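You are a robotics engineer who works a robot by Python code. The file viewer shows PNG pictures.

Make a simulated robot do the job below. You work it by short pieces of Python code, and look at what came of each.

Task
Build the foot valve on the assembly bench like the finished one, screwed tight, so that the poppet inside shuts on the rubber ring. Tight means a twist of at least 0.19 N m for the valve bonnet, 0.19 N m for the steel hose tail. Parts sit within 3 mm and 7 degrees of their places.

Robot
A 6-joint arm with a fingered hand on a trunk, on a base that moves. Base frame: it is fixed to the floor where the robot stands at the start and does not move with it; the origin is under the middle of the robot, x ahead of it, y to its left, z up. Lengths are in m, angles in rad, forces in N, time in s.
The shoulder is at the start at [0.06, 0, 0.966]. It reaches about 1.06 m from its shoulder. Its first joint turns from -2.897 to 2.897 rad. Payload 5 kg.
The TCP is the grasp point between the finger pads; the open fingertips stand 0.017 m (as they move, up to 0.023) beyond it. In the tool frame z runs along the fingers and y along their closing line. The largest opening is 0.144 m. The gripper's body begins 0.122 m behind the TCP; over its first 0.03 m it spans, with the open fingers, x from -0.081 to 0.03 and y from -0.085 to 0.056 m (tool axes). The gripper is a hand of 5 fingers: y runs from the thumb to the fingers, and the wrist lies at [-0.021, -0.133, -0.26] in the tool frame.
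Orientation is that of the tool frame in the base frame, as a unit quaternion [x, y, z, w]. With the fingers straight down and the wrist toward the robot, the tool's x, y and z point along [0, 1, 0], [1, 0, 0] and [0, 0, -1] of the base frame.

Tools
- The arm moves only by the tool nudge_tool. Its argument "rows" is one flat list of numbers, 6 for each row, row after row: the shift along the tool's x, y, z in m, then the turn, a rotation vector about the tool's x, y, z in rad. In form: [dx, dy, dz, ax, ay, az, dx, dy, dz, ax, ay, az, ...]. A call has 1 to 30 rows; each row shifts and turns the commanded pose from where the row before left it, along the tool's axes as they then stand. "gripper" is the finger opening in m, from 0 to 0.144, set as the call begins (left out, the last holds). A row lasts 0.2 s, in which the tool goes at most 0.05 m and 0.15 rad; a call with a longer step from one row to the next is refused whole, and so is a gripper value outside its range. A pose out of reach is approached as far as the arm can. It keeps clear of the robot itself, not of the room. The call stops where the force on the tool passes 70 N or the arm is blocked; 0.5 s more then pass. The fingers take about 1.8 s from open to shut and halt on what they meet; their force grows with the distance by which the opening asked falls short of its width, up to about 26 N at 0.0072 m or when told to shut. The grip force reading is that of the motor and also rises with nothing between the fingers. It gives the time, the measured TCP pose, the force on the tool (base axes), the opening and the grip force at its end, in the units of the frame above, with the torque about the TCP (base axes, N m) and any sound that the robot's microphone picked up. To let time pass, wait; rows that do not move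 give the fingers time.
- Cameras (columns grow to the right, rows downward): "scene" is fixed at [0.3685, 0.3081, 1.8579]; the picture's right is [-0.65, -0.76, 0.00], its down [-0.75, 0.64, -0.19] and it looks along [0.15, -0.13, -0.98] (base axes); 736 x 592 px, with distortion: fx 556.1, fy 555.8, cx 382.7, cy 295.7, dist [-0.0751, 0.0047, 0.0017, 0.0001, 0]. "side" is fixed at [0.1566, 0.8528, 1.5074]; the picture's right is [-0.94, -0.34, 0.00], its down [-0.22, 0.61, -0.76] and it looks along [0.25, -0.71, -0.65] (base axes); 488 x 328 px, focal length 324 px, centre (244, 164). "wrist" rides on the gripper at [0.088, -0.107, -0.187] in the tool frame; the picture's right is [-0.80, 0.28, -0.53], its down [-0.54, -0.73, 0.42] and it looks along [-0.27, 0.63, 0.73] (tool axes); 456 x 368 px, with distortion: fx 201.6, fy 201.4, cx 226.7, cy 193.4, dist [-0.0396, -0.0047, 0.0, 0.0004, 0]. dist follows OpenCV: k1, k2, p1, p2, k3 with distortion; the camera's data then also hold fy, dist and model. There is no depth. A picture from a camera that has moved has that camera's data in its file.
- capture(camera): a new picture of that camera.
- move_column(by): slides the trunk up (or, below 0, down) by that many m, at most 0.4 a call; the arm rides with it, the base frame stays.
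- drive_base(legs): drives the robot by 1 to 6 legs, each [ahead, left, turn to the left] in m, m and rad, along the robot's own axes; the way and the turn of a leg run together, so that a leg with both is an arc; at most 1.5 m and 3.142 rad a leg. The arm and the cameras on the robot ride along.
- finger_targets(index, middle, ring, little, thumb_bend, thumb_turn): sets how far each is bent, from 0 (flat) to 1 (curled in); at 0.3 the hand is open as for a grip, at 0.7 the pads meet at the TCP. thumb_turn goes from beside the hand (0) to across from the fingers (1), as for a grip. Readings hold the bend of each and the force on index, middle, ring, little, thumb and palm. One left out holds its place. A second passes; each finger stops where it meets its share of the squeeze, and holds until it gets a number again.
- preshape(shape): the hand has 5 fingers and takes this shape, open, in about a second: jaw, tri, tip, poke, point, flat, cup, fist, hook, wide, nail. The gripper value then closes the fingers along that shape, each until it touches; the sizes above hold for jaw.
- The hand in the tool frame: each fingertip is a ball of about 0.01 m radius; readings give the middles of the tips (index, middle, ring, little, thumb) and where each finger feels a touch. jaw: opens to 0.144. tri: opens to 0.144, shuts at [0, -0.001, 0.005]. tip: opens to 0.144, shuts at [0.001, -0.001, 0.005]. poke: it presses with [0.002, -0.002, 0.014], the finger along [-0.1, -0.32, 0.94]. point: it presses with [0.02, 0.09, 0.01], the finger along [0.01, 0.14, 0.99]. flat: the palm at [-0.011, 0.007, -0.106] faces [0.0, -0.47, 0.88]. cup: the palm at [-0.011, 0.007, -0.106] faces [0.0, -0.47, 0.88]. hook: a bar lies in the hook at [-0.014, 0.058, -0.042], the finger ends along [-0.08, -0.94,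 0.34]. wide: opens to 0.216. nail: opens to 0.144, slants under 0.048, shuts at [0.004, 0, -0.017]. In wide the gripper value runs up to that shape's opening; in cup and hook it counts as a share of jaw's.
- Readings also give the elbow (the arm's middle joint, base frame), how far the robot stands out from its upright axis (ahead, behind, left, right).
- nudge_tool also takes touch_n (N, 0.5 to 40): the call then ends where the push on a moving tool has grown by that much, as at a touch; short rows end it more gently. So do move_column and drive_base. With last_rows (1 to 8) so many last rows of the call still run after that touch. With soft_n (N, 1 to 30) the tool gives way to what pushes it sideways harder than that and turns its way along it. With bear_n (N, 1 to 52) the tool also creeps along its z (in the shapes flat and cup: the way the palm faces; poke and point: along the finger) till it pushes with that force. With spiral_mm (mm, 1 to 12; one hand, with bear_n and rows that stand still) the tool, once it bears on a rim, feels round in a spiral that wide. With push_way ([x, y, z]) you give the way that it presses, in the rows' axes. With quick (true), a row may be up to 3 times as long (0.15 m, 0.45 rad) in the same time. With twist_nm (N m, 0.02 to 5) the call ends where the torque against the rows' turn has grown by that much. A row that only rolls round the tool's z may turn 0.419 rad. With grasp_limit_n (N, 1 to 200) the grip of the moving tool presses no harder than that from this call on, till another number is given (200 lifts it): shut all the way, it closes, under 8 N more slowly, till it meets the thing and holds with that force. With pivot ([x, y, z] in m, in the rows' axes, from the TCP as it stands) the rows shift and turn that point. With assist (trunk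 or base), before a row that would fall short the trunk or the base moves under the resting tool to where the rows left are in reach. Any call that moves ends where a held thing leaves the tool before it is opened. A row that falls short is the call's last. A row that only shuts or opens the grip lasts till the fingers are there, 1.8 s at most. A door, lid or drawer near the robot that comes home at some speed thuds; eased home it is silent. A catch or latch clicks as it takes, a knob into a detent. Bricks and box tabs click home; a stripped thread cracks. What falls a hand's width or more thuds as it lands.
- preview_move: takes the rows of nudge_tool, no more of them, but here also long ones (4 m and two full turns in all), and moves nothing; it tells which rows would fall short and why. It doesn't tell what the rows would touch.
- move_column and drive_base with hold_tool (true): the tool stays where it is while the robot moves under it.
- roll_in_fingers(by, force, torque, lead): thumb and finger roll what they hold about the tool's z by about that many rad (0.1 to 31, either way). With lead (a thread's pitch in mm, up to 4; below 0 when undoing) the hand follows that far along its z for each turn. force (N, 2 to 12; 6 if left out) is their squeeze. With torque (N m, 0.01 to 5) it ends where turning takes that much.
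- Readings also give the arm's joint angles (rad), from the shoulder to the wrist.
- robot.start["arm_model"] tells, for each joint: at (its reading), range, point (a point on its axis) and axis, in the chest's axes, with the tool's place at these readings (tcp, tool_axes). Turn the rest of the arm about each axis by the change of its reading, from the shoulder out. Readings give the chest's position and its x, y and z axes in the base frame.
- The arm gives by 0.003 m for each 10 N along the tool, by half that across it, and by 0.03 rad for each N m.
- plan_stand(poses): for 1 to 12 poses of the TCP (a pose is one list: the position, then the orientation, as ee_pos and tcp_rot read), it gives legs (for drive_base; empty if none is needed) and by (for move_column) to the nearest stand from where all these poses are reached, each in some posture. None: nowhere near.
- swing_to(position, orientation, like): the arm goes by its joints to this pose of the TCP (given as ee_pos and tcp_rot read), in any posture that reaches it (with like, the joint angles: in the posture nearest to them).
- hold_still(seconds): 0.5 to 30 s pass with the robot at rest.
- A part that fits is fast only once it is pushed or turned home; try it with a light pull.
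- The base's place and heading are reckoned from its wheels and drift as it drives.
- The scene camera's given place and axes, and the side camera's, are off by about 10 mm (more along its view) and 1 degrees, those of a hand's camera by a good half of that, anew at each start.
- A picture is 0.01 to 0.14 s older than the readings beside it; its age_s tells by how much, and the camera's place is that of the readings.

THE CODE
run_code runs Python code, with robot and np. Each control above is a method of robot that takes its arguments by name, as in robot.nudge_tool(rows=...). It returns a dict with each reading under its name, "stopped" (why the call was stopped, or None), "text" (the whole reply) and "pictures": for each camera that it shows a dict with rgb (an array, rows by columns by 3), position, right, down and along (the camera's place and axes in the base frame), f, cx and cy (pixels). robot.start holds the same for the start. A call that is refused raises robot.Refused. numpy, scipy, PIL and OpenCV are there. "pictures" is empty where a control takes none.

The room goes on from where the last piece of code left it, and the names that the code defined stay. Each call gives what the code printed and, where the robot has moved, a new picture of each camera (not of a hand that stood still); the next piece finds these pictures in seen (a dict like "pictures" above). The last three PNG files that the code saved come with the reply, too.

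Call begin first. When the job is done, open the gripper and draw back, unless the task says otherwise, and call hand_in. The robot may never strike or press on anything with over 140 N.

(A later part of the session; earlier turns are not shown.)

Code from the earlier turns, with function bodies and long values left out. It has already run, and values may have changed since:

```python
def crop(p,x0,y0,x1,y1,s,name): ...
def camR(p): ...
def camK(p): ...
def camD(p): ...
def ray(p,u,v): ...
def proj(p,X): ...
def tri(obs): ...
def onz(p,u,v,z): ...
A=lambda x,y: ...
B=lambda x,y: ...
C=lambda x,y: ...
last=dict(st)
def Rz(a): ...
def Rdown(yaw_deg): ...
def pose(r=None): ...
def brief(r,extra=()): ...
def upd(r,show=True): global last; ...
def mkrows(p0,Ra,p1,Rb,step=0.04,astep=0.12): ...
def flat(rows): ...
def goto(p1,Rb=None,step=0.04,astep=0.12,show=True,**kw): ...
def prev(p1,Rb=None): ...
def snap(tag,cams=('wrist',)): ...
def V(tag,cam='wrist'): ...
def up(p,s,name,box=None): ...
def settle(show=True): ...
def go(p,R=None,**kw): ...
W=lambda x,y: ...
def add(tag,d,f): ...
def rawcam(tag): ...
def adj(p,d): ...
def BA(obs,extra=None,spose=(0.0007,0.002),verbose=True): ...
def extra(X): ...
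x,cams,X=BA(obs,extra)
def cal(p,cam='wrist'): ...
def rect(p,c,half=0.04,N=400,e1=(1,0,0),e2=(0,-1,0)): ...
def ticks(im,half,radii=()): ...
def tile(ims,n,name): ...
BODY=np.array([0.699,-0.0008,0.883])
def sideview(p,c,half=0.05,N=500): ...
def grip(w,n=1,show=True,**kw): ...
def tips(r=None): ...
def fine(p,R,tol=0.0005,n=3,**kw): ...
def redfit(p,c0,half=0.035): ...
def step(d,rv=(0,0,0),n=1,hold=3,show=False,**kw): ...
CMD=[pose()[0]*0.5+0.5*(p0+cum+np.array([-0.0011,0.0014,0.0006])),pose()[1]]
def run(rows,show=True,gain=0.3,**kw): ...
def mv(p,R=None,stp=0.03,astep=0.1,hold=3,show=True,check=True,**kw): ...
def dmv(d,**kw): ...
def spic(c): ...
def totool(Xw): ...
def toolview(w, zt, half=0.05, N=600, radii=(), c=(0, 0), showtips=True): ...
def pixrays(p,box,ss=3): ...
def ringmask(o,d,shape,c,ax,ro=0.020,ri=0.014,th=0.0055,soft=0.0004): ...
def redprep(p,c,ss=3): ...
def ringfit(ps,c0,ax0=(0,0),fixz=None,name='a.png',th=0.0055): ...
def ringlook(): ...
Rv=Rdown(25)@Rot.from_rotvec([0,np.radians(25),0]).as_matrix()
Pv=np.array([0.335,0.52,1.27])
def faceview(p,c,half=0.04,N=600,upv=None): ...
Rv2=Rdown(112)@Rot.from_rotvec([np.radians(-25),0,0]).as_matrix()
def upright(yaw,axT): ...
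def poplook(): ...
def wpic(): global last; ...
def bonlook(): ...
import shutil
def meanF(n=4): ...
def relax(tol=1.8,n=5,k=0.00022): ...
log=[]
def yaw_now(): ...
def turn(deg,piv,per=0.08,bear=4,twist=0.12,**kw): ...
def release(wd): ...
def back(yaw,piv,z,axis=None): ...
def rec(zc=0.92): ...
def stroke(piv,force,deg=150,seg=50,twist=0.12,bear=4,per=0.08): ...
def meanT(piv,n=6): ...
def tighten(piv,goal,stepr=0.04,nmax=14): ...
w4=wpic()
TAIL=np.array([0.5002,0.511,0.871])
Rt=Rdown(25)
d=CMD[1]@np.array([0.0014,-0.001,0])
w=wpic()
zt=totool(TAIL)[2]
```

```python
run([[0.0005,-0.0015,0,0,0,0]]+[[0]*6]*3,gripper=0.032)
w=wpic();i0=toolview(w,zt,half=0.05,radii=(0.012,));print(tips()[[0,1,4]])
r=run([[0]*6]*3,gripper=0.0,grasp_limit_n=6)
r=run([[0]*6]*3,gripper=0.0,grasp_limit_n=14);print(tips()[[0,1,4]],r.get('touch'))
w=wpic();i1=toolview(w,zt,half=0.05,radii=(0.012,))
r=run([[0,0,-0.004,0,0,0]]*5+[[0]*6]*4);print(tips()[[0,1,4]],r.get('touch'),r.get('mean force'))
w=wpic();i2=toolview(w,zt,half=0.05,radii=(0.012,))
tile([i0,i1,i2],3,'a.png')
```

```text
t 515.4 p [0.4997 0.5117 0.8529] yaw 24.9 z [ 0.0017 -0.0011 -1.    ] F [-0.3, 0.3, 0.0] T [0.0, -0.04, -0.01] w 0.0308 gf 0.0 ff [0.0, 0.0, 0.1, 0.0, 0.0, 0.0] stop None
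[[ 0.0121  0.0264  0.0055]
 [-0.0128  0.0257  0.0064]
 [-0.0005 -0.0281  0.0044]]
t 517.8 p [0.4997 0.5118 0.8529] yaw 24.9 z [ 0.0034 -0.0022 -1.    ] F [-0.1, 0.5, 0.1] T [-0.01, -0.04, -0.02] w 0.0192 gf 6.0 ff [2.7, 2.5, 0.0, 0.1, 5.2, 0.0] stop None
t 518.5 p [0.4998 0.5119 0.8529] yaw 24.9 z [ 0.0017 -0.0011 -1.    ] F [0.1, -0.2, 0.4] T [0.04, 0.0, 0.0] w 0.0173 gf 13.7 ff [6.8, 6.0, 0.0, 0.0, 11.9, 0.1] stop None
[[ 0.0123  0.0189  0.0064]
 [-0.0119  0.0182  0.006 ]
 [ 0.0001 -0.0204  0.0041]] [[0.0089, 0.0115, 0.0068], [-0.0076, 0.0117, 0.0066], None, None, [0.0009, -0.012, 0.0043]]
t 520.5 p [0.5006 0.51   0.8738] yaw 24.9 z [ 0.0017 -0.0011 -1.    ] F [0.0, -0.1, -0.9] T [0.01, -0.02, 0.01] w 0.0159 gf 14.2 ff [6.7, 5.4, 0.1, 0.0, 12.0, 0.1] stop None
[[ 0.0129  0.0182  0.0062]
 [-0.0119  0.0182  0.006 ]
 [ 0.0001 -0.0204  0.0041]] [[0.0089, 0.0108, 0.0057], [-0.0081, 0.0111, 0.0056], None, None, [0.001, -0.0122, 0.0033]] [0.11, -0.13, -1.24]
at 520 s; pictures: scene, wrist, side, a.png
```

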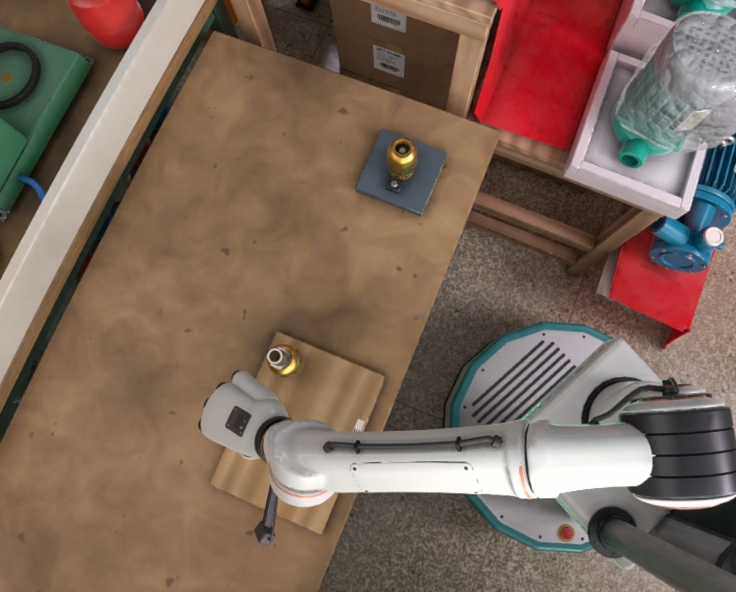

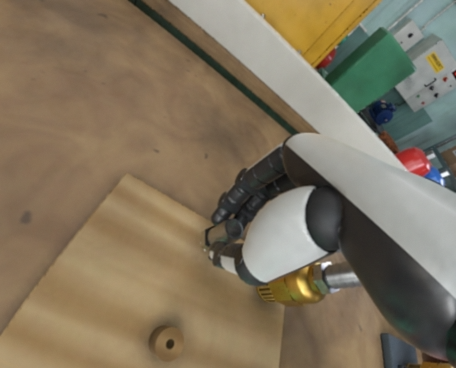

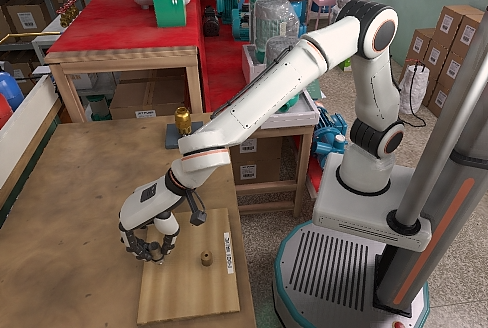

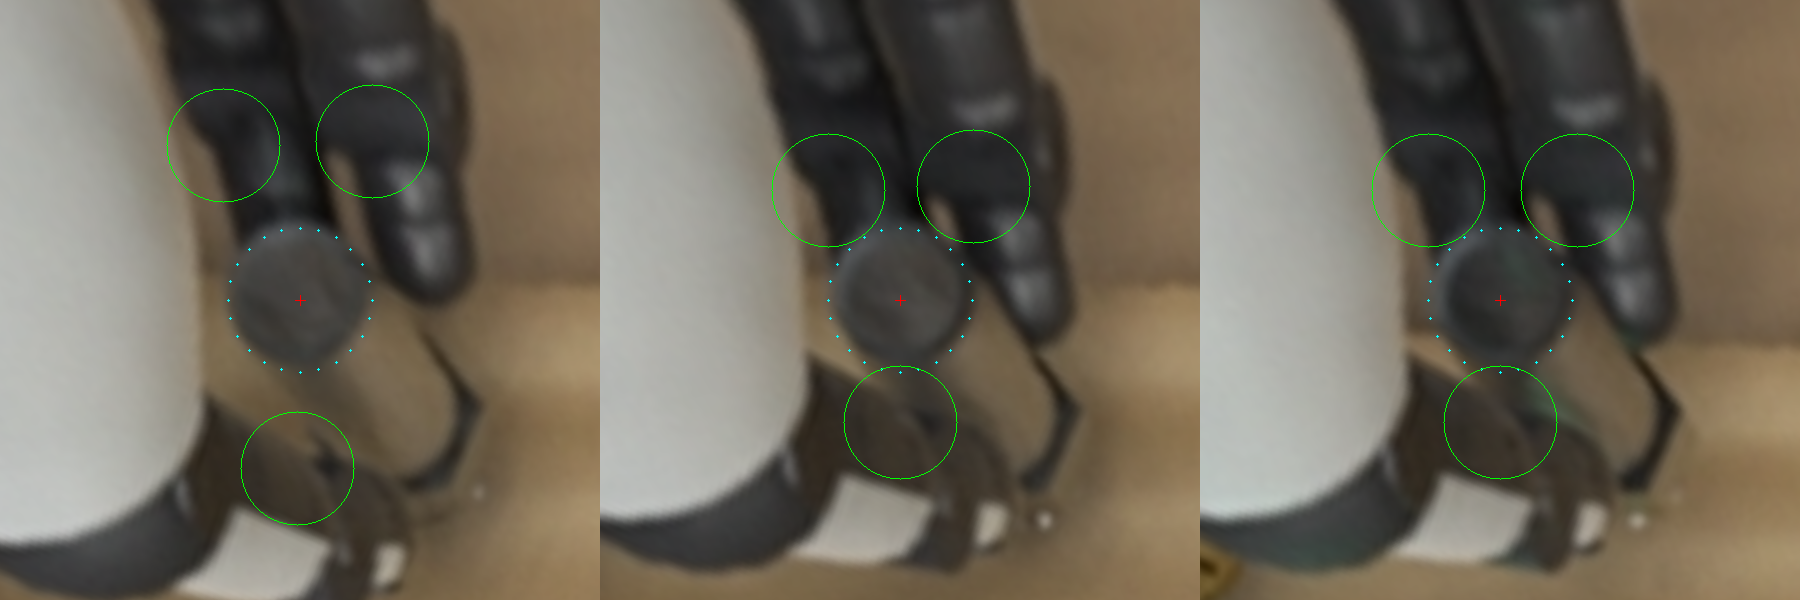

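```python
dmv([0,0,0.18],stp=0.02)
mv(Pv,Rv,stp=0.025,astep=0.06)
s1=spic('side');w=wpic();q,Q=pose();f1=faceview(s1,q+Q@np.array([0,0,0.012]),0.04);t1=toolview(w,zt,half=0.04,radii=(0.012,))
mv(Pv,Rv2,stp=0.02,astep=0.08)
s2=spic('side');w=wpic();q,Q=pose();f2=faceview(s2,q+Q@np.array([0,0,0.012]),0.04);t2=toolview(w,zt,half=0.04,radii=(0.012,))
tile([f1,f2,t1,t2],2,'a.png')
```

```text
t 522.9 p [0.4996 0.5097 1.0567] yaw 24.9 z [ 0.0034 -0.0022 -1.    ] F [-0.8, -0.2, -1.2] T [0.03, -0.03, 0.02] w 0.0159 gf 13.9 ff [7.7, 5.5, 0.0, 0.0, 12.5, 0.0] stop None
t 526.4 p [0.3357 0.5199 1.2698] yaw 24.8 z [-0.1789  0.3835 -0.906 ] F [0.7, -0.1, -1.8] T [-0.01, 0.01, -0.02] w 0.0156 gf 14.1 ff [7.6, 6.3, 0.0, 0.0, 12.0, 0.0] stop None
view dir in tool [-0.9884  0.0517  0.1431] right [-0.0522 -0.9986 -0.    ]
t 531.1 p [0.3355 0.5196 1.2702] yaw 112.0 z [-0.156   0.3935 -0.906 ] F [-0.3, 0.5, -1.0] T [0.01, 0.0, 0.02] w 0.0156 gf 14.1 ff [7.8, 6.0, 0.0, 0.0, 12.3, 0.0] stop None
view dir in tool [-0.0878 -0.986   0.1417] right [ 0.9961 -0.0887 -0.    ]
at 531 s; pictures: scene, wrist, side, a.png
```

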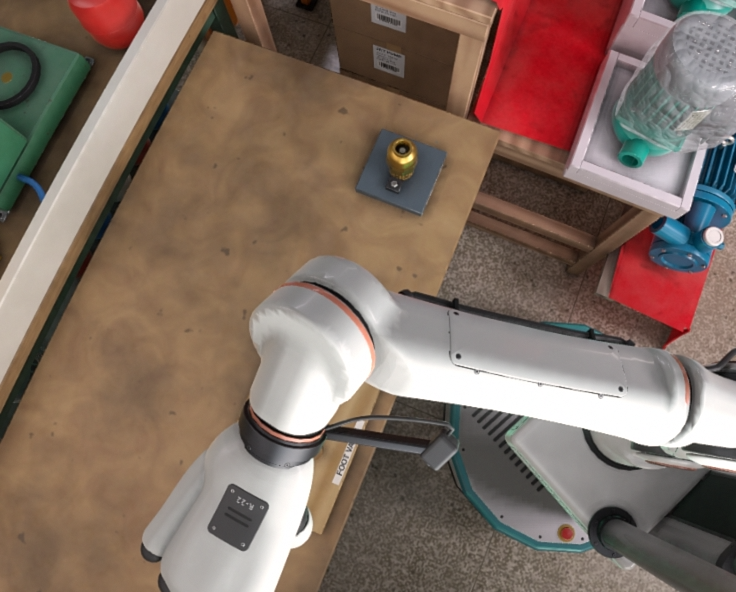

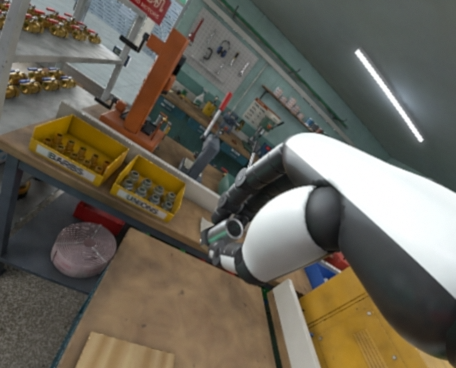

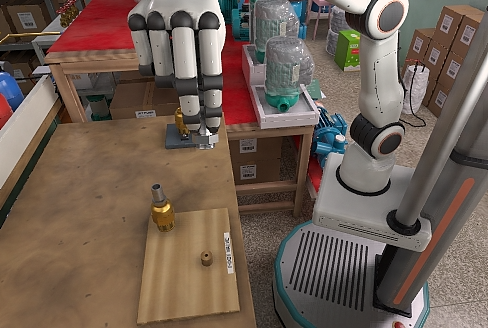

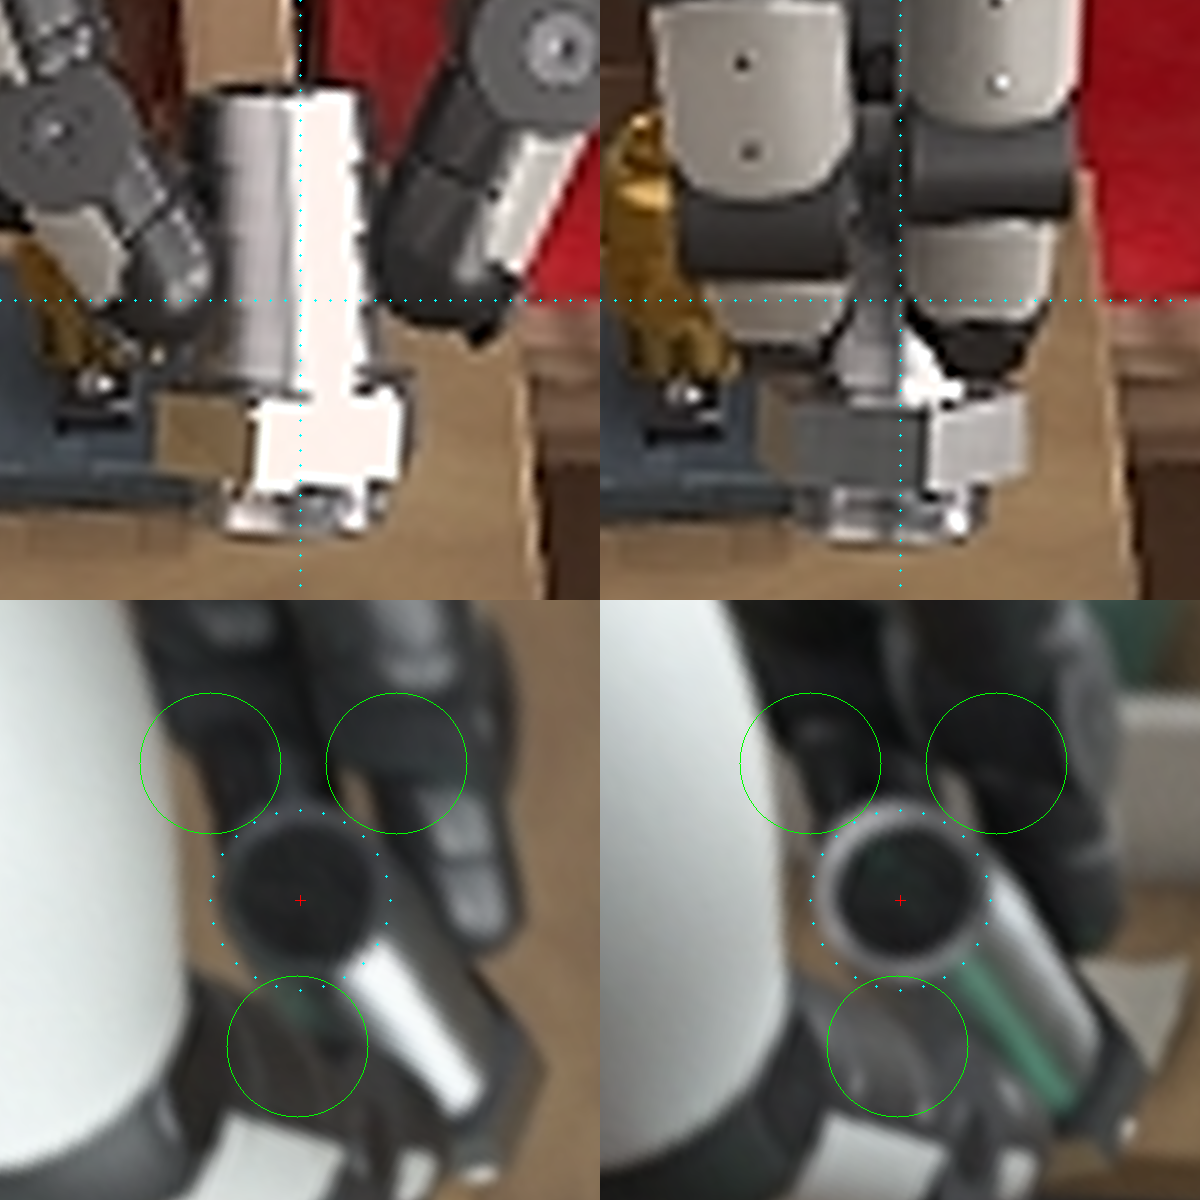

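```python
tailax=np.array([-0.003,-0.026,1]);tailTop=np.array([0.0005,0.0016,-0.018]);tailBot=tailTop+0.058*tailax
Rb=upright(75,tailax)
mv([0.45,0.36,1.15],Rdown(75),stp=0.025,astep=0.06)
mv([0.699,0.0,1.04],Rb,stp=0.025,astep=0.06)
BT=np.r_[BODY[:2],0.917]
mv(BT+[0,0,0.022]-Rb@tailBot,Rb,stp=0.01)
def taillook():
    w=wpic();q,Q=pose();sc=spic('scene');pc=q+Q@tailTop;print('tail top',pc,'bottom',q+Q@tailBot)
    tile([ticks(rect(w,pc,0.04,500),0.04,(0.0118,)),ticks(rect(w,BT,0.04,500),0.04,(0.0127,0.0175)),sideview(w,BT+[0,0,0.01],0.05,500),ticks(rect(sc,pc,0.04,500),0.04,(0.0118,)),ticks(rect(sc,BT,0.04,500),0.04,(0.0127,0.0175)),faceview(spic('side'),BT+[0,0,0.01],0.05,500,(0,0,1))],3,'a.png')
taillook()
```

```text
t 534.4 p [0.4514 0.358  1.1493] yaw 74.6 z [-0.0017  0.0022 -1.    ] F [-0.8, -0.3, -1.7] T [0.01, -0.02, 0.01] w 0.0156 gf 13.7 ff [7.9, 6.1, 0.0, 0.0, 12.0, 0.1] stop None
t 539.6 p [0.6974 0.001  1.0396] yaw 74.8 z [ 0.0022  0.032  -0.9995] F [-0.2, 0.4, -1.4] T [-0.01, 0.01, 0.02] w 0.0175 gf 14.0 ff [6.9, 6.1, 0.0, 0.1, 12.0, 0.0] stop None
t 541.7 p [ 0.6999 -0.0023  0.9781] yaw 74.8 z [ 0.0022  0.032  -0.9995] F [-0.5, -0.1, -1.1] T [-0.01, 0.0, -0.04] w 0.0175 gf 14.2 ff [6.9, 6.2, 0.0, 0.0, 12.0, 0.1] stop None
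tail top [ 0.7006 -0.0003  0.9964] bottom [0.7005 0.0001 0.9384]
view dir in tool [-0.6425 -0.6032  0.4726] right [ 0.6768 -0.7359 -0.0191]
at 542 s; pictures: scene, wrist, side, a.png
```

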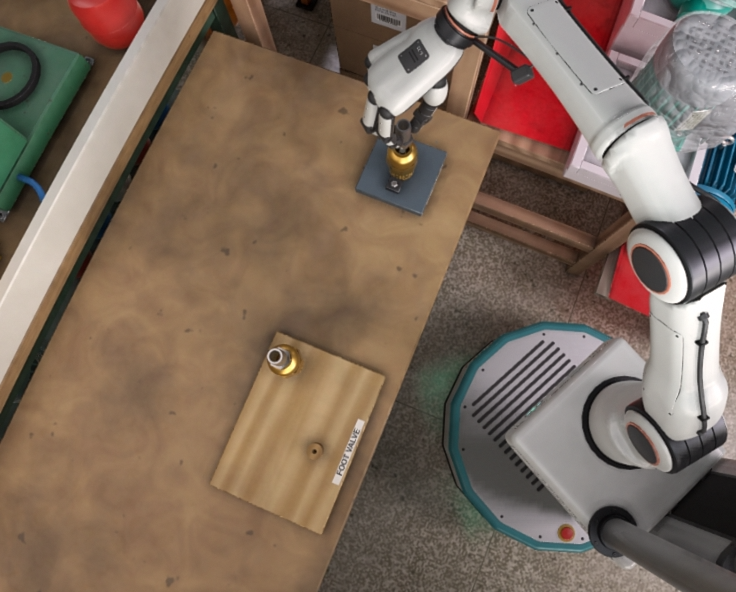

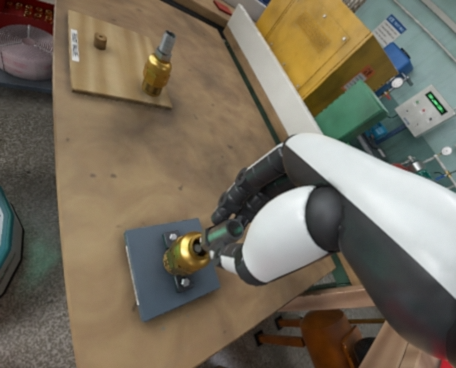

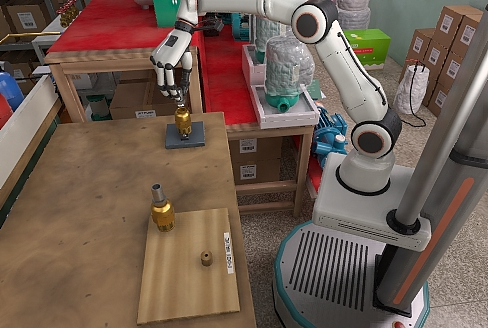

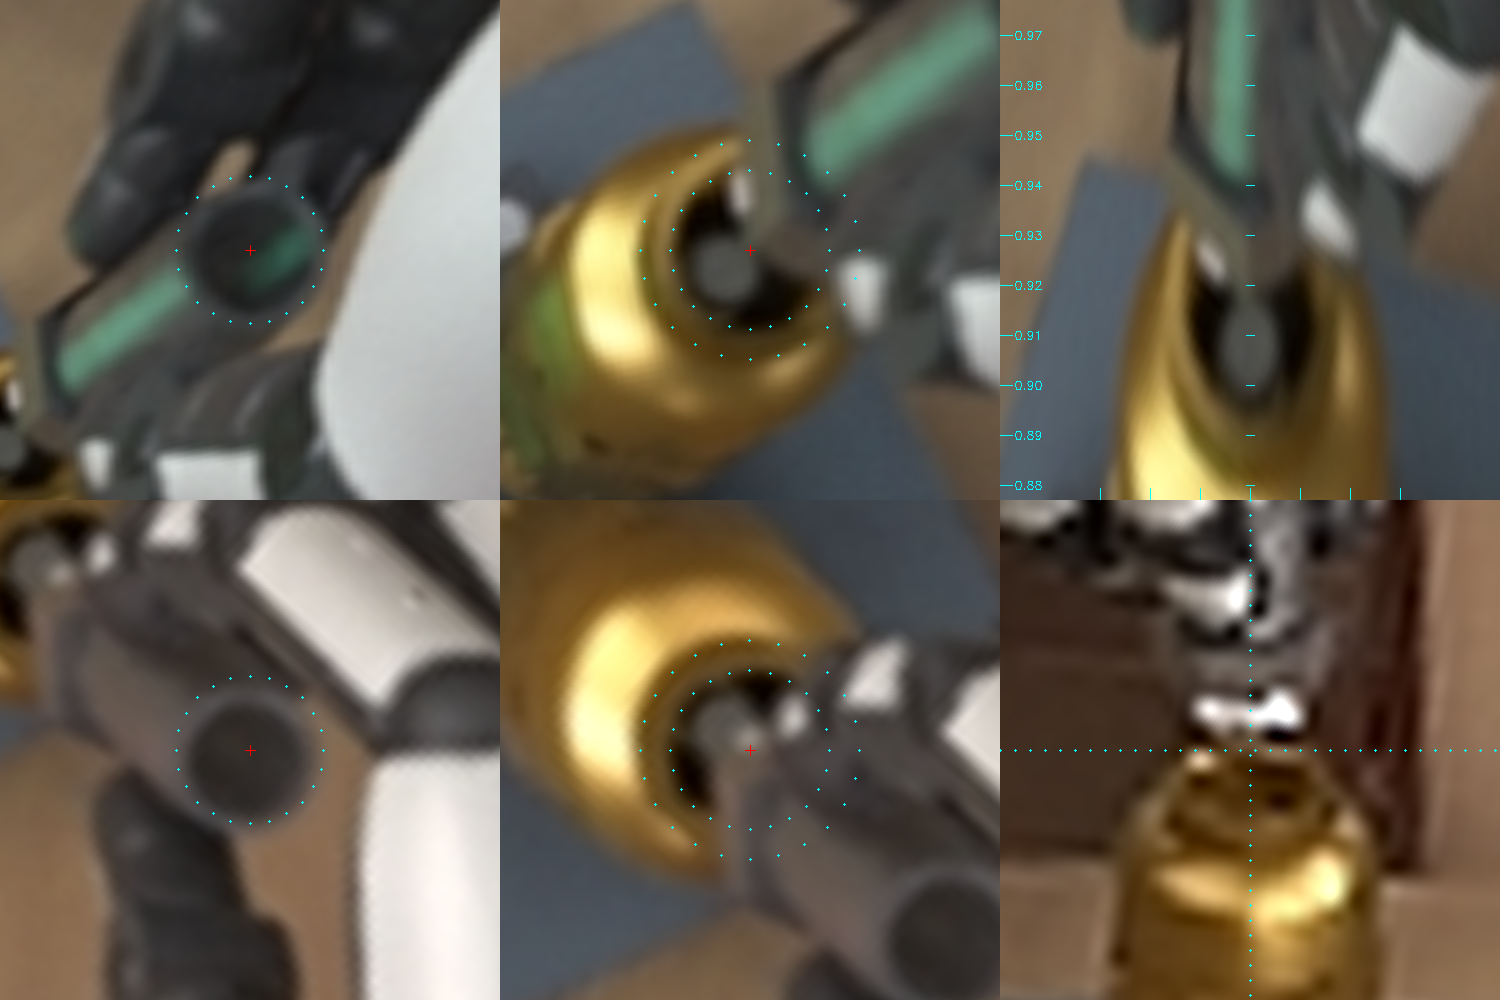

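```python
dmv([-0.0011,0,-0.016],stp=0.003,touch_n=2.5)
taillook();shutil.copy('a.png','b.png')
r=dmv([0,0,-0.016],stp=0.001,touch_n=3,check=False,hold=0)
print(meanF())
taillook()
```

```text
t 543.7 p [ 0.6983 -0.003   0.9604] yaw 74.8 z [ 0.0022  0.032  -0.9995] F [0.6, 0.5, -1.7] T [0.02, 0.01, 0.01] w 0.0175 gf 14.3 ff [7.6, 6.0, 0.0, 0.0, 12.4, 0.1] stop None
tail top [0.6982 0.0004 0.9783] bottom [0.6981 0.0007 0.9203]
view dir in tool [-0.6423 -0.6023  0.4741] right [ 0.6765 -0.7362 -0.0188]
t 545.5 p [ 0.6989 -0.0023  0.9557] yaw 74.8 z [-0.      0.0303 -0.9995] F [1.4, 0.2, -2.8] T [-0.06, -0.02, -0.01] w 0.0178 gf 13.5 ff [7.5, 6.9, 0.0, 0.0, 12.3, 0.0] stop stopped in row 6: the force on the tool changed by as much as was asked; the commanded pose now lies on the row's line, as far along as the tool got
[ 3.01 -0.99 -2.83]
tail top [ 0.6994 -0.0005  0.9743] bottom [ 0.6995 -0.0003  0.9163]
view dir in tool [-0.6406 -0.6029  0.4756] right [ 0.677  -0.7357 -0.0208]
at 546 s; pictures: scene, wrist, side, b.png, a.png
```

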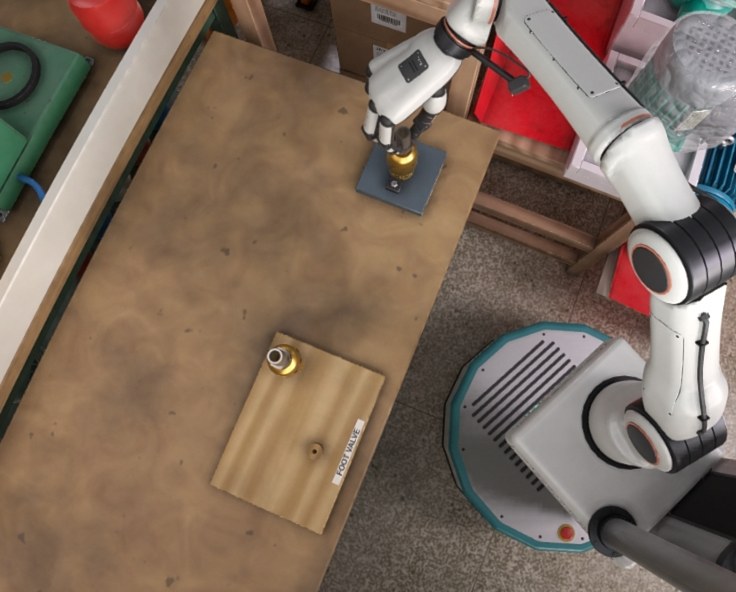

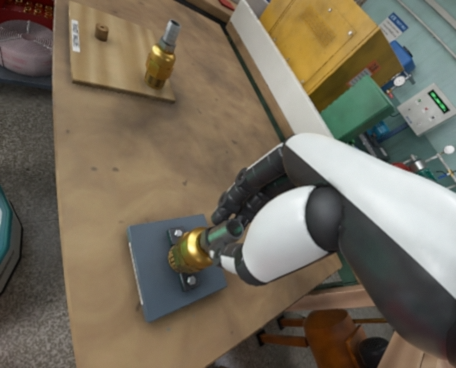

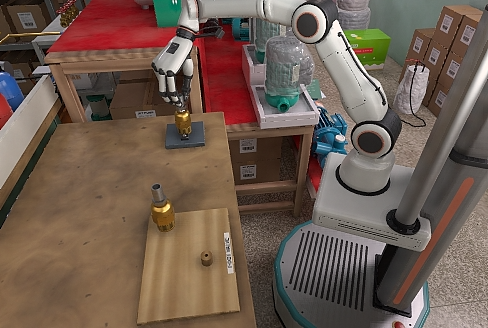

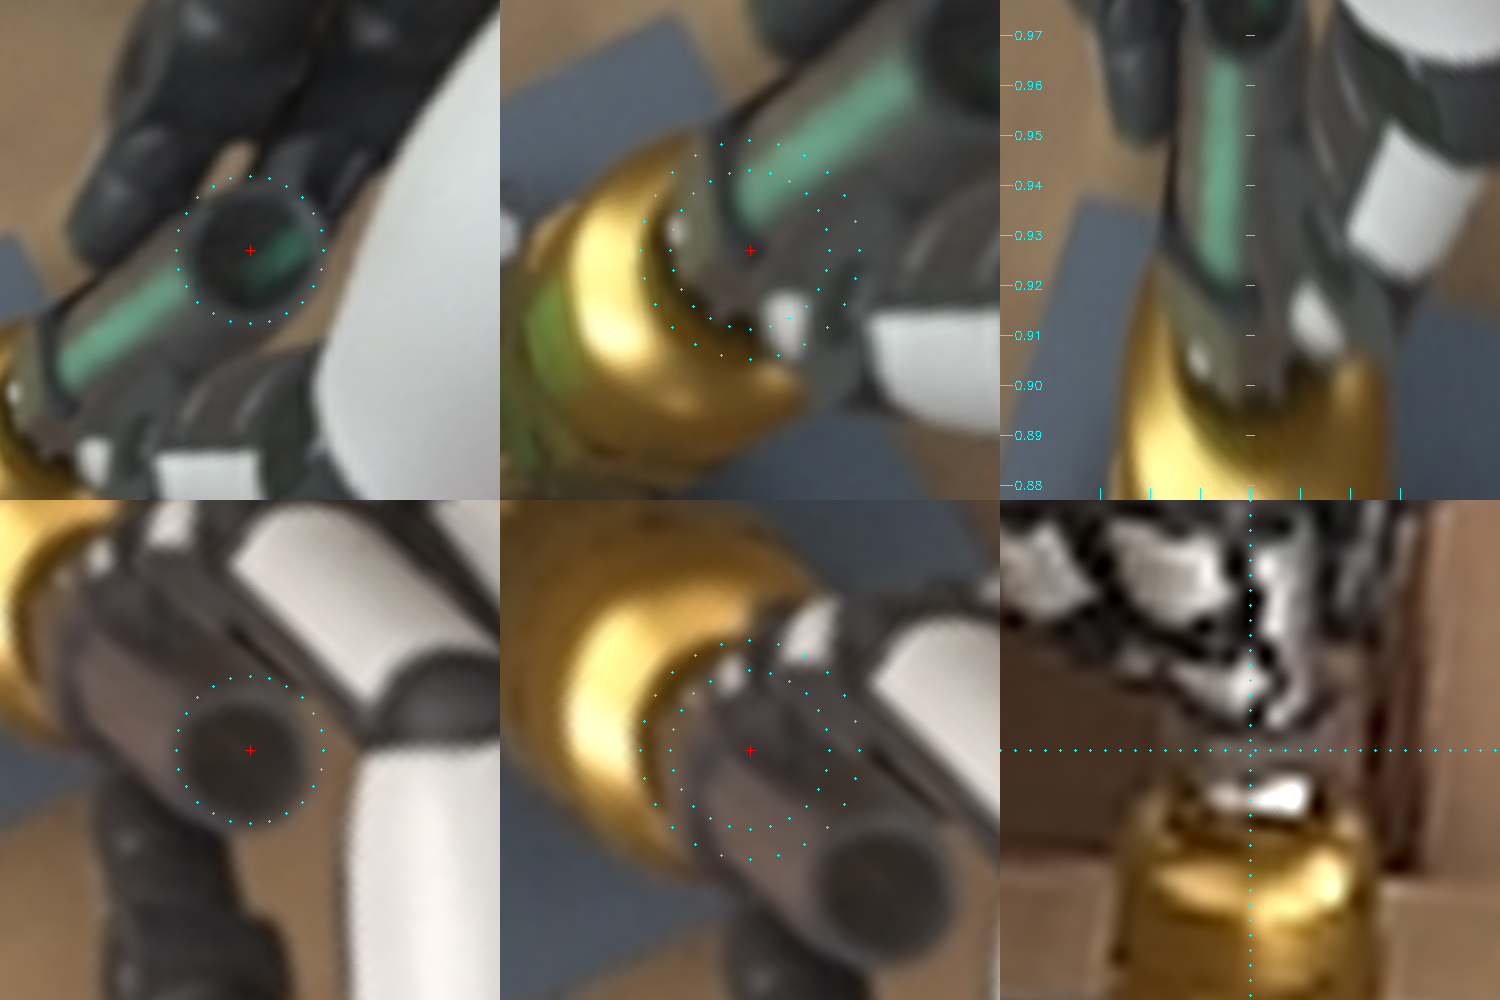

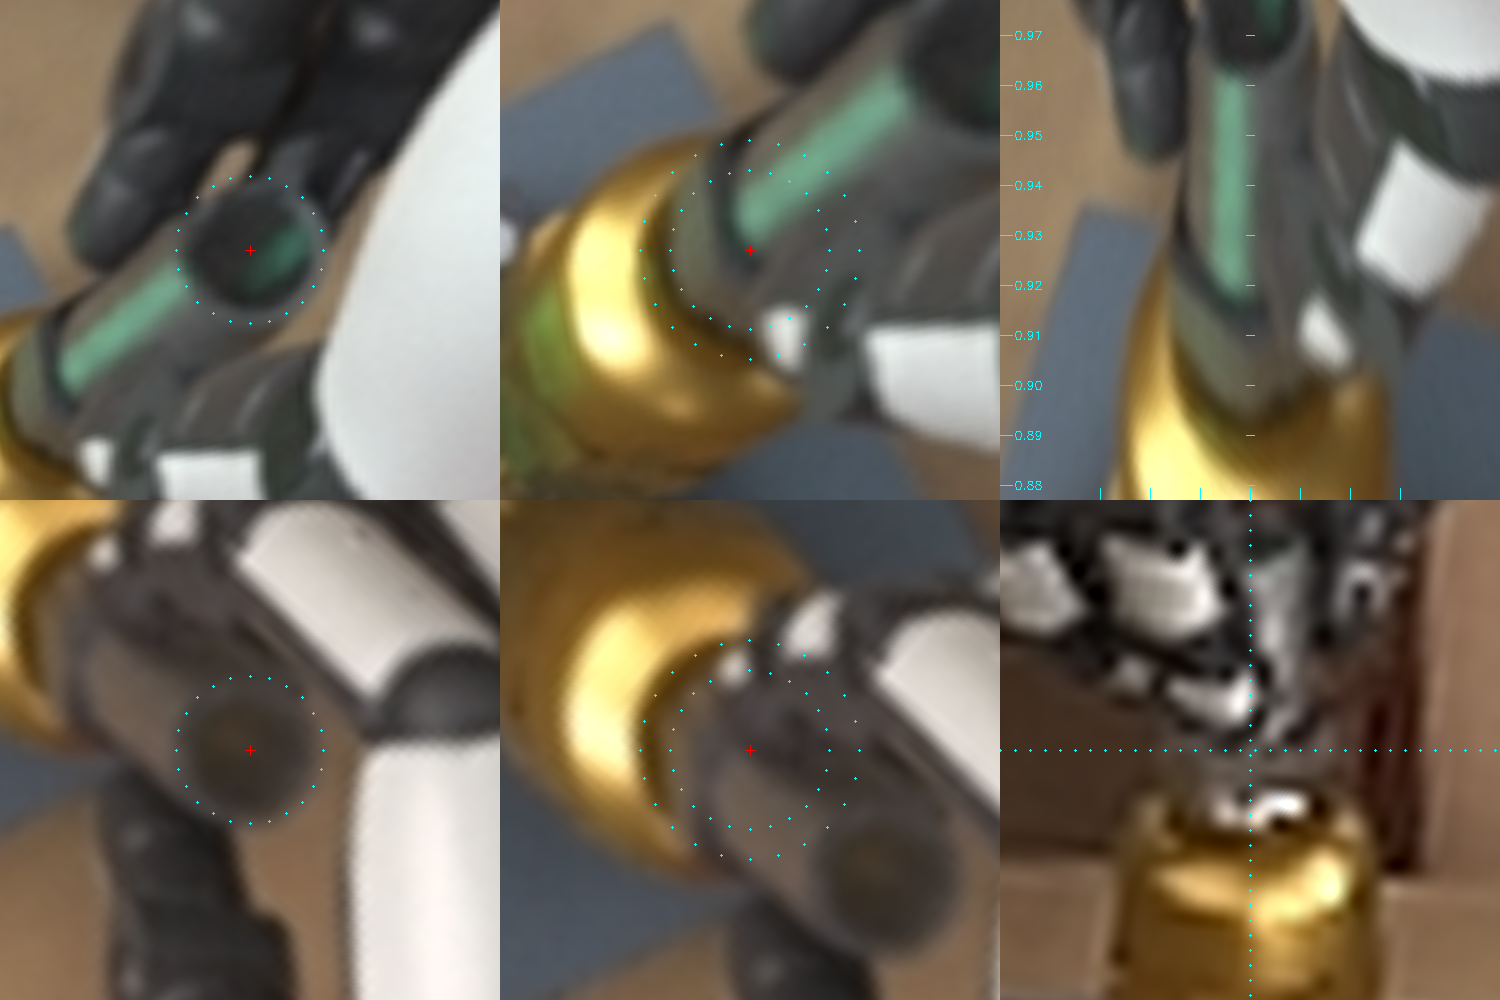

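```python
relax(1.5)
r=run([[0]*6]*8,bear_n=3);relax(1.5);brief(last)
def turn(deg,piv,per=0.08,bear=4,twist=0.12,**kw):
    n=int(np.ceil(abs(np.radians(deg))/per));a=AX*np.radians(deg)/n;rows=[[0,0,0,*a]]*n
    if bear: kw['bear_n']=bear
    r=run(rows,pivot=[float(v) for v in piv],twist_nm=twist,**kw);log.append((r['clock'],yaw_now(),r['ee_pos'][2],r['wrist_torque'][2]));return r
AX=tailax/np.linalg.norm(tailax);tailP=tailTop+0.018*tailax
for i in range(2):
    r=turn(30,tailP,bear=3,twist=0.1)
    if r['stopped']: break
    if np.linalg.norm(r['contact_force'][:2])>3: relax()
taillook()
```

```text
relaxed 3 [-1.4   0.3  -2.86]
t 553.0 p [ 0.699  -0.0022  0.9553] yaw 75.0 z [ 0.0022  0.032  -0.9995] F [0.6, 0.0, 1.8] T [-0.06, 0.02, -0.04] w 0.0177 gf 14.5 ff [8.2, 6.9, 0.1, 0.1, 13.2, 0.0] stop None
relaxed 0 [ 0.58 -0.8   2.48]
t 553.9 p [ 0.699  -0.0022  0.9553] yaw 74.9 z [ 0.0022  0.032  -0.9995] F [0.2, 0.2, 1.9] T [-0.05, -0.05, 0.01] w 0.0177 gf 14.4 ff [8.1, 7.0, 0.0, 0.0, 13.1, 0.0] stop None
t 555.8 p [ 0.6984 -0.0018  0.9552] yaw 45.2 z [ 0.0117  0.0233 -0.9997] F [-1.4, 1.4, 0.4] T [0.02, 0.02, 0.03] w 0.0179 gf 13.9 ff [8.7, 6.2, 0.1, 0.0, 12.7, 0.1] stop None
t 557.8 p [0.6978 0.0005 0.9559] yaw 15.2 z [ 0.0225  0.013  -0.9997] F [-1.0, 1.4, 1.0] T [0.01, 0.04, 0.03] w 0.0178 gf 14.1 ff [8.8, 6.1, 0.1, 0.0, 12.8, 0.0] stop None
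tail top [ 0.6998 -0.0023  0.9751] bottom [ 0.6999 -0.0022  0.9171]
view dir in tool [-0.8313  0.2432  0.4998] right [-0.2959 -0.9548 -0.0275]
at 558 s; pictures: scene, wrist, side, a.png
```

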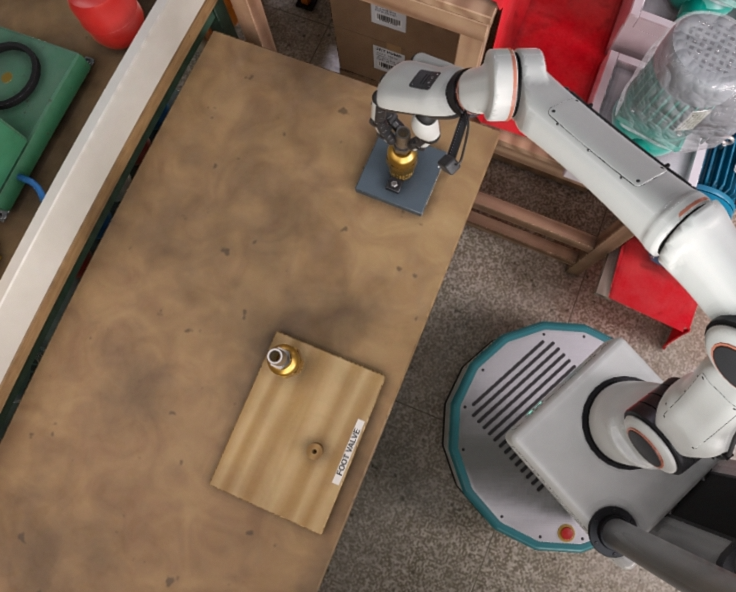

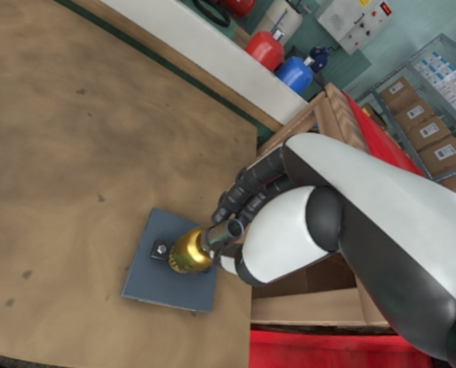

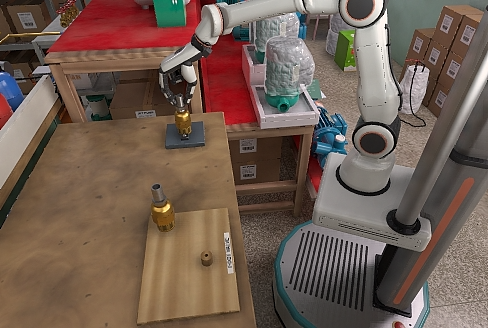

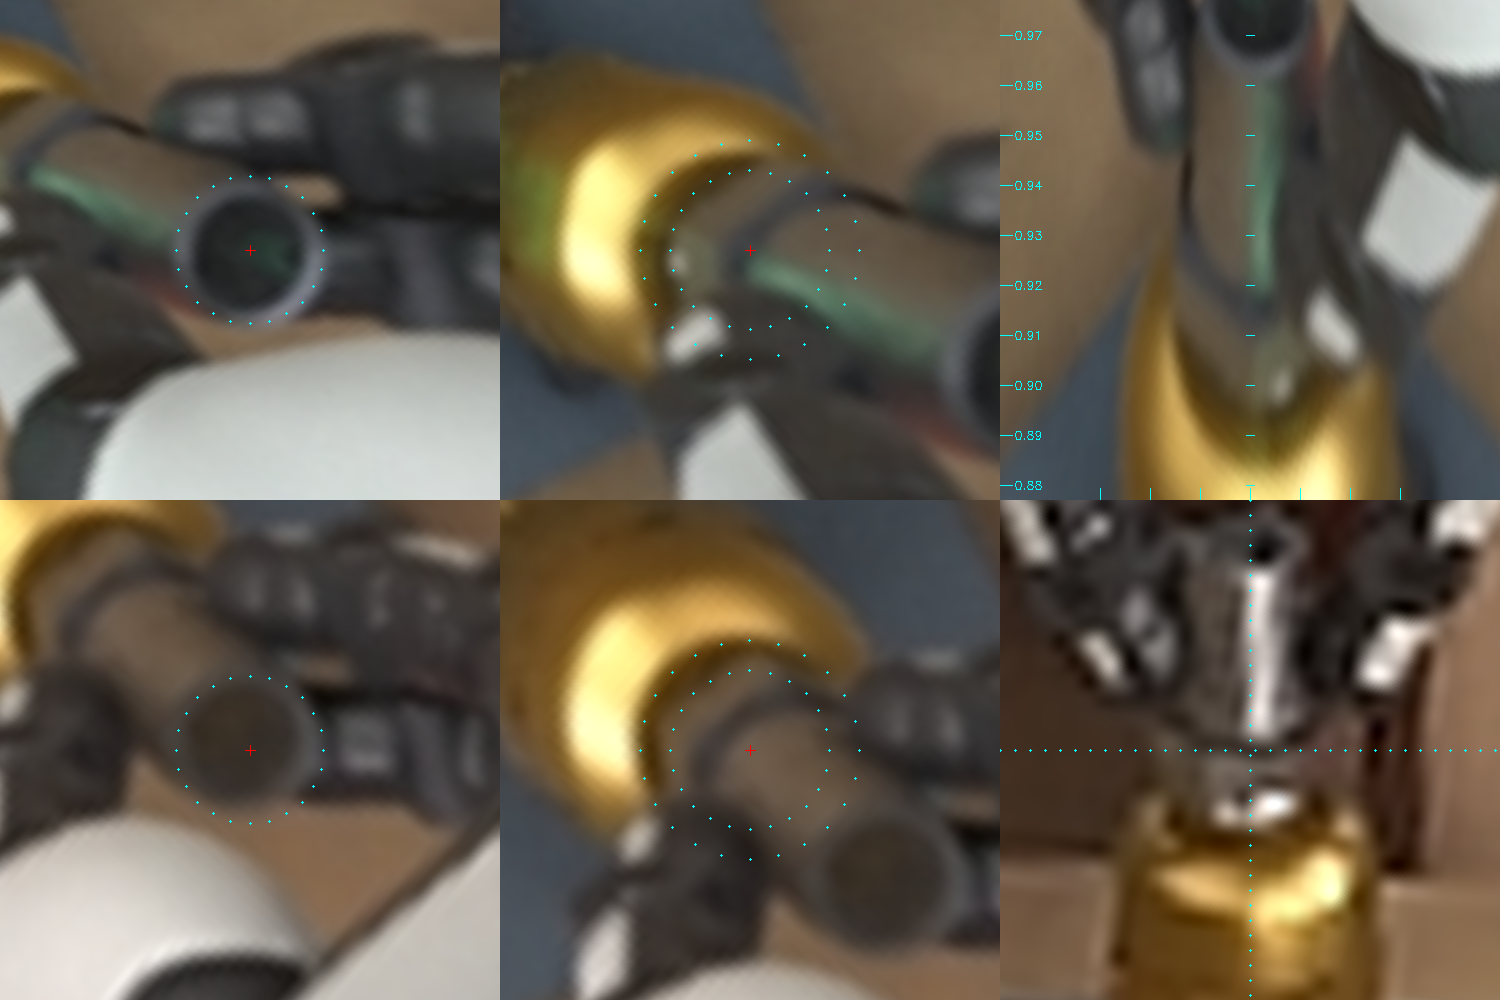

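```python
for i in range(3):
    r=turn(32,tailP,bear=4,twist=0.1)
    if r['stopped']: break
    if np.linalg.norm(r['contact_force'][:2])>3: relax()
print(last['text'].split('joints allow')[1][:50] if 'joints allow' in last['text'] else '')
print(meanF())
for i in range(4):
    run([list(CMD[1].T@[0,0,0.001])+[0,0,0]],show=False,gain=0);F=meanF();print(F,last['ee_pos'])
    if F[2]<-4: break
```

```text
t 559.7 p [0.6991 0.0004 0.9552] yaw -16.8 z [ 0.0252 -0.0037 -0.9997] F [-0.6, 2.3, 2.3] T [0.02, 0.02, 0.03] w 0.0179 gf 14.3 ff [8.7, 5.6, 0.0, 0.0, 13.5, 0.0] stop None
t 561.5 p [0.6993 0.0009 0.9548] yaw -48.7 z [ 0.0246 -0.0142 -0.9996] F [-3.3, 1.7, 4.6] T [-0.01, 0.03, 0.03] w 0.0182 gf 13.8 ff [8.3, 8.0, 0.0, 0.1, 15.2, 0.0] stop None
relaxed 1 [-0.18 -0.71  2.56]
t 565.5 p [0.6983 0.001  0.9539] yaw -80.6 z [ 0.0101 -0.0252 -0.9996] F [1.8, -1.5, 2.4] T [-0.01, -0.03, 0.02] w 0.0181 gf 14.1 ff [10.4, 6.8, 0.0, 0.0, 12.5, 0.1] stop None
 a turn about the tool's z of: [0.698, -3.316]
tru
[ 2.11 -1.02  2.5 ]
[0.11 0.02 0.79] [0.6985, 0.0009, 0.954]
[-0.06  0.34  0.4 ] [0.6986, 0.0011, 0.954]
[ 1.66 -0.69 -2.49] [0.6982, 0.0024, 0.9552]
[ 4.35 -0.11 -4.71] [0.698, 0.0023, 0.9554]
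at 571 s; pictures: scene, wrist, side
```

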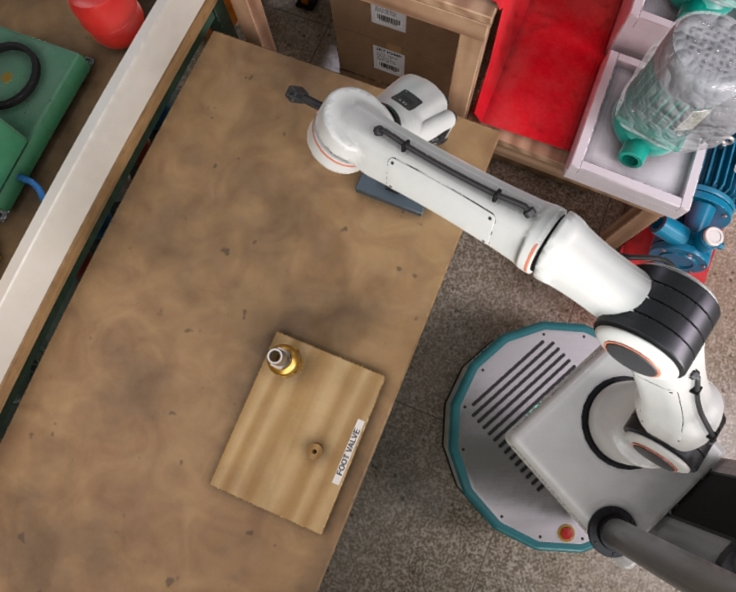

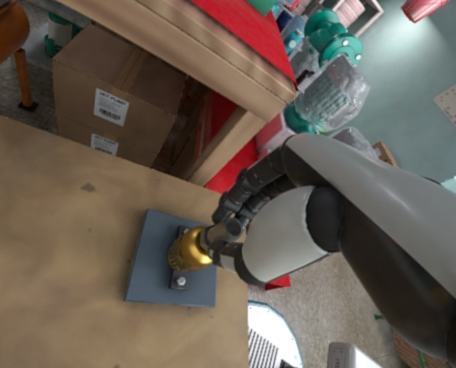

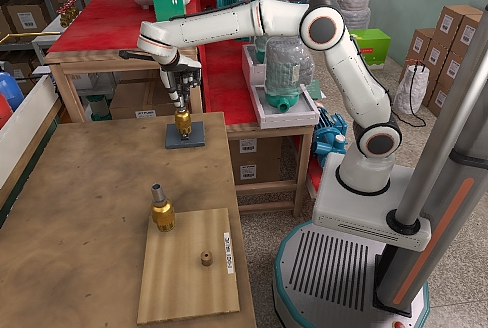

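```python
run([list(CMD[1].T@[0.0005,0,-0.0018])+[0,0,0]],show=False,gain=0);relax()
AX=np.array([0,0,1.]);tailP=np.array([0.0003,0.0005,0])
release(0.046);back(75,tailP,0.955,BODY[:2]+[0.001,0.0005])
hist=[]
def rec():
    w=wpic();hist.append(np.vstack([sideview(w,np.r_[BODY[:2],0.945],0.045,360),faceview0(spic('side'),BT+[0,0,0.02],0.045,360)]))
def faceview0(p,c,half,N):
    d=np.array(c)-p['position'];d/=np.linalg.norm(d);dn=np.array([0,0,-1.]);e2=dn-d*(d@dn);e2/=np.linalg.norm(e2);return rect(p,c,half,N,np.cross(e2,d),e2)
rec();print(totool(BT))
for k in range(2):
    r=stroke(tailP,16,twist=0.11)
    if r['stopped']: break
    release(0.046);back(75,tailP,0.954,BODY[:2]+[0.001,0.0005]);rec()
tile(hist,len(hist),'a.png')
```

```text
relaxed 1 [-0.21  1.43  1.84]
t 582.6 p [ 0.6994 -0.0005  0.9526] yaw 74.9 z [ 0.0008  0.006  -1.    ] F [-0.2, 0.0, -0.4] T [0.0, 0.01, 0.02] w 0.045 gf 0.0 ff [0.1, 0.0, 0.0, 0.0, 0.1, 0.0] stop None
[ 0.0007 -0.0016  0.0381]
relaxed 0 [-0.19  1.14  0.16]
t 588.3 p [ 0.6998 -0.0005  0.9523] yaw 24.9 z [-0.0006  0.0028 -1.    ] F [2.2, -1.0, 3.5] T [0.04, 0.02, 0.02] w 0.0164 gf 16.1 ff [9.7, 8.6, 0.0, 0.0, 15.1, 0.0] stop None
t 590.9 p [ 0.7    -0.0002  0.9524] yaw -25.1 z [ 0.0011 -0.0017 -1.    ] F [-0.3, -1.8, 4.5] T [0.02, -0.04, 0.04] w 0.0165 gf 15.8 ff [9.3, 7.3, 0.0, 0.0, 15.7, 0.1] stop None
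t 593.5 p [0.6999 0.0003 0.9519] yaw -74.9 z [ 0.  0. -1.] F [-2.5, -1.5, 3.6] T [-0.1, 0.03, 0.03] w 0.017 gf 15.6 ff [8.9, 8.5, 0.1, 0.1, 14.7, 0.0] stop None
t 601.7 p [ 0.7002 -0.0004  0.9496] yaw 74.8 z [-0.0054  0.0048 -1.    ] F [0.4, -0.1, 0.4] T [-0.01, 0.0, -0.02] w 0.0457 gf 0.0 ff [0.0, 0.1, 0.0, 0.1, 0.0, 0.1] stop None
relaxed 0 [-0.05  1.89  0.3 ]
t 607.4 p [0.699  0.0004 0.9497] yaw 24.6 z [-0.0046  0.0077 -1.    ] F [1.7, 1.9, 3.8] T [0.04, -0.01, 0.04] w 0.0155 gf 16.2 ff [10.7, 8.2, 0.0, 0.1, 14.0, 0.0] stop None
t 610.0 p [0.7007 0.001  0.9494] yaw -25.3 z [ 0.0012  0.0055 -1.    ] F [3.8, -1.2, 3.2] T [0.01, -0.11, 0.05] w 0.0155 gf 16.2 ff [11.4, 8.7, 0.1, 0.0, 13.5, 0.0] stop None
t 612.6 p [ 0.6998 -0.0007  0.9493] yaw -75.5 z [ 0.0065 -0.0032 -1.    ] F [1.6, -1.7, 4.4] T [-0.08, -0.04, 0.04] w 0.0147 gf 15.8 ff [11.9, 8.5, 0.0, 0.0, 14.3, 0.0] stop None
t 621.2 p [0.6995 0.0005 0.9537] yaw 75.1 z [-0.0134  0.0058 -0.9999] F [-0.1, -0.3, 0.1] T [-0.01, 0.04, 0.01] w 0.0463 gf 0.1 ff [0.1, 0.0, 0.1, 0.0, 0.1, 0.0] stop None
at 621 s; pictures: scene, wrist, side, a.png
```

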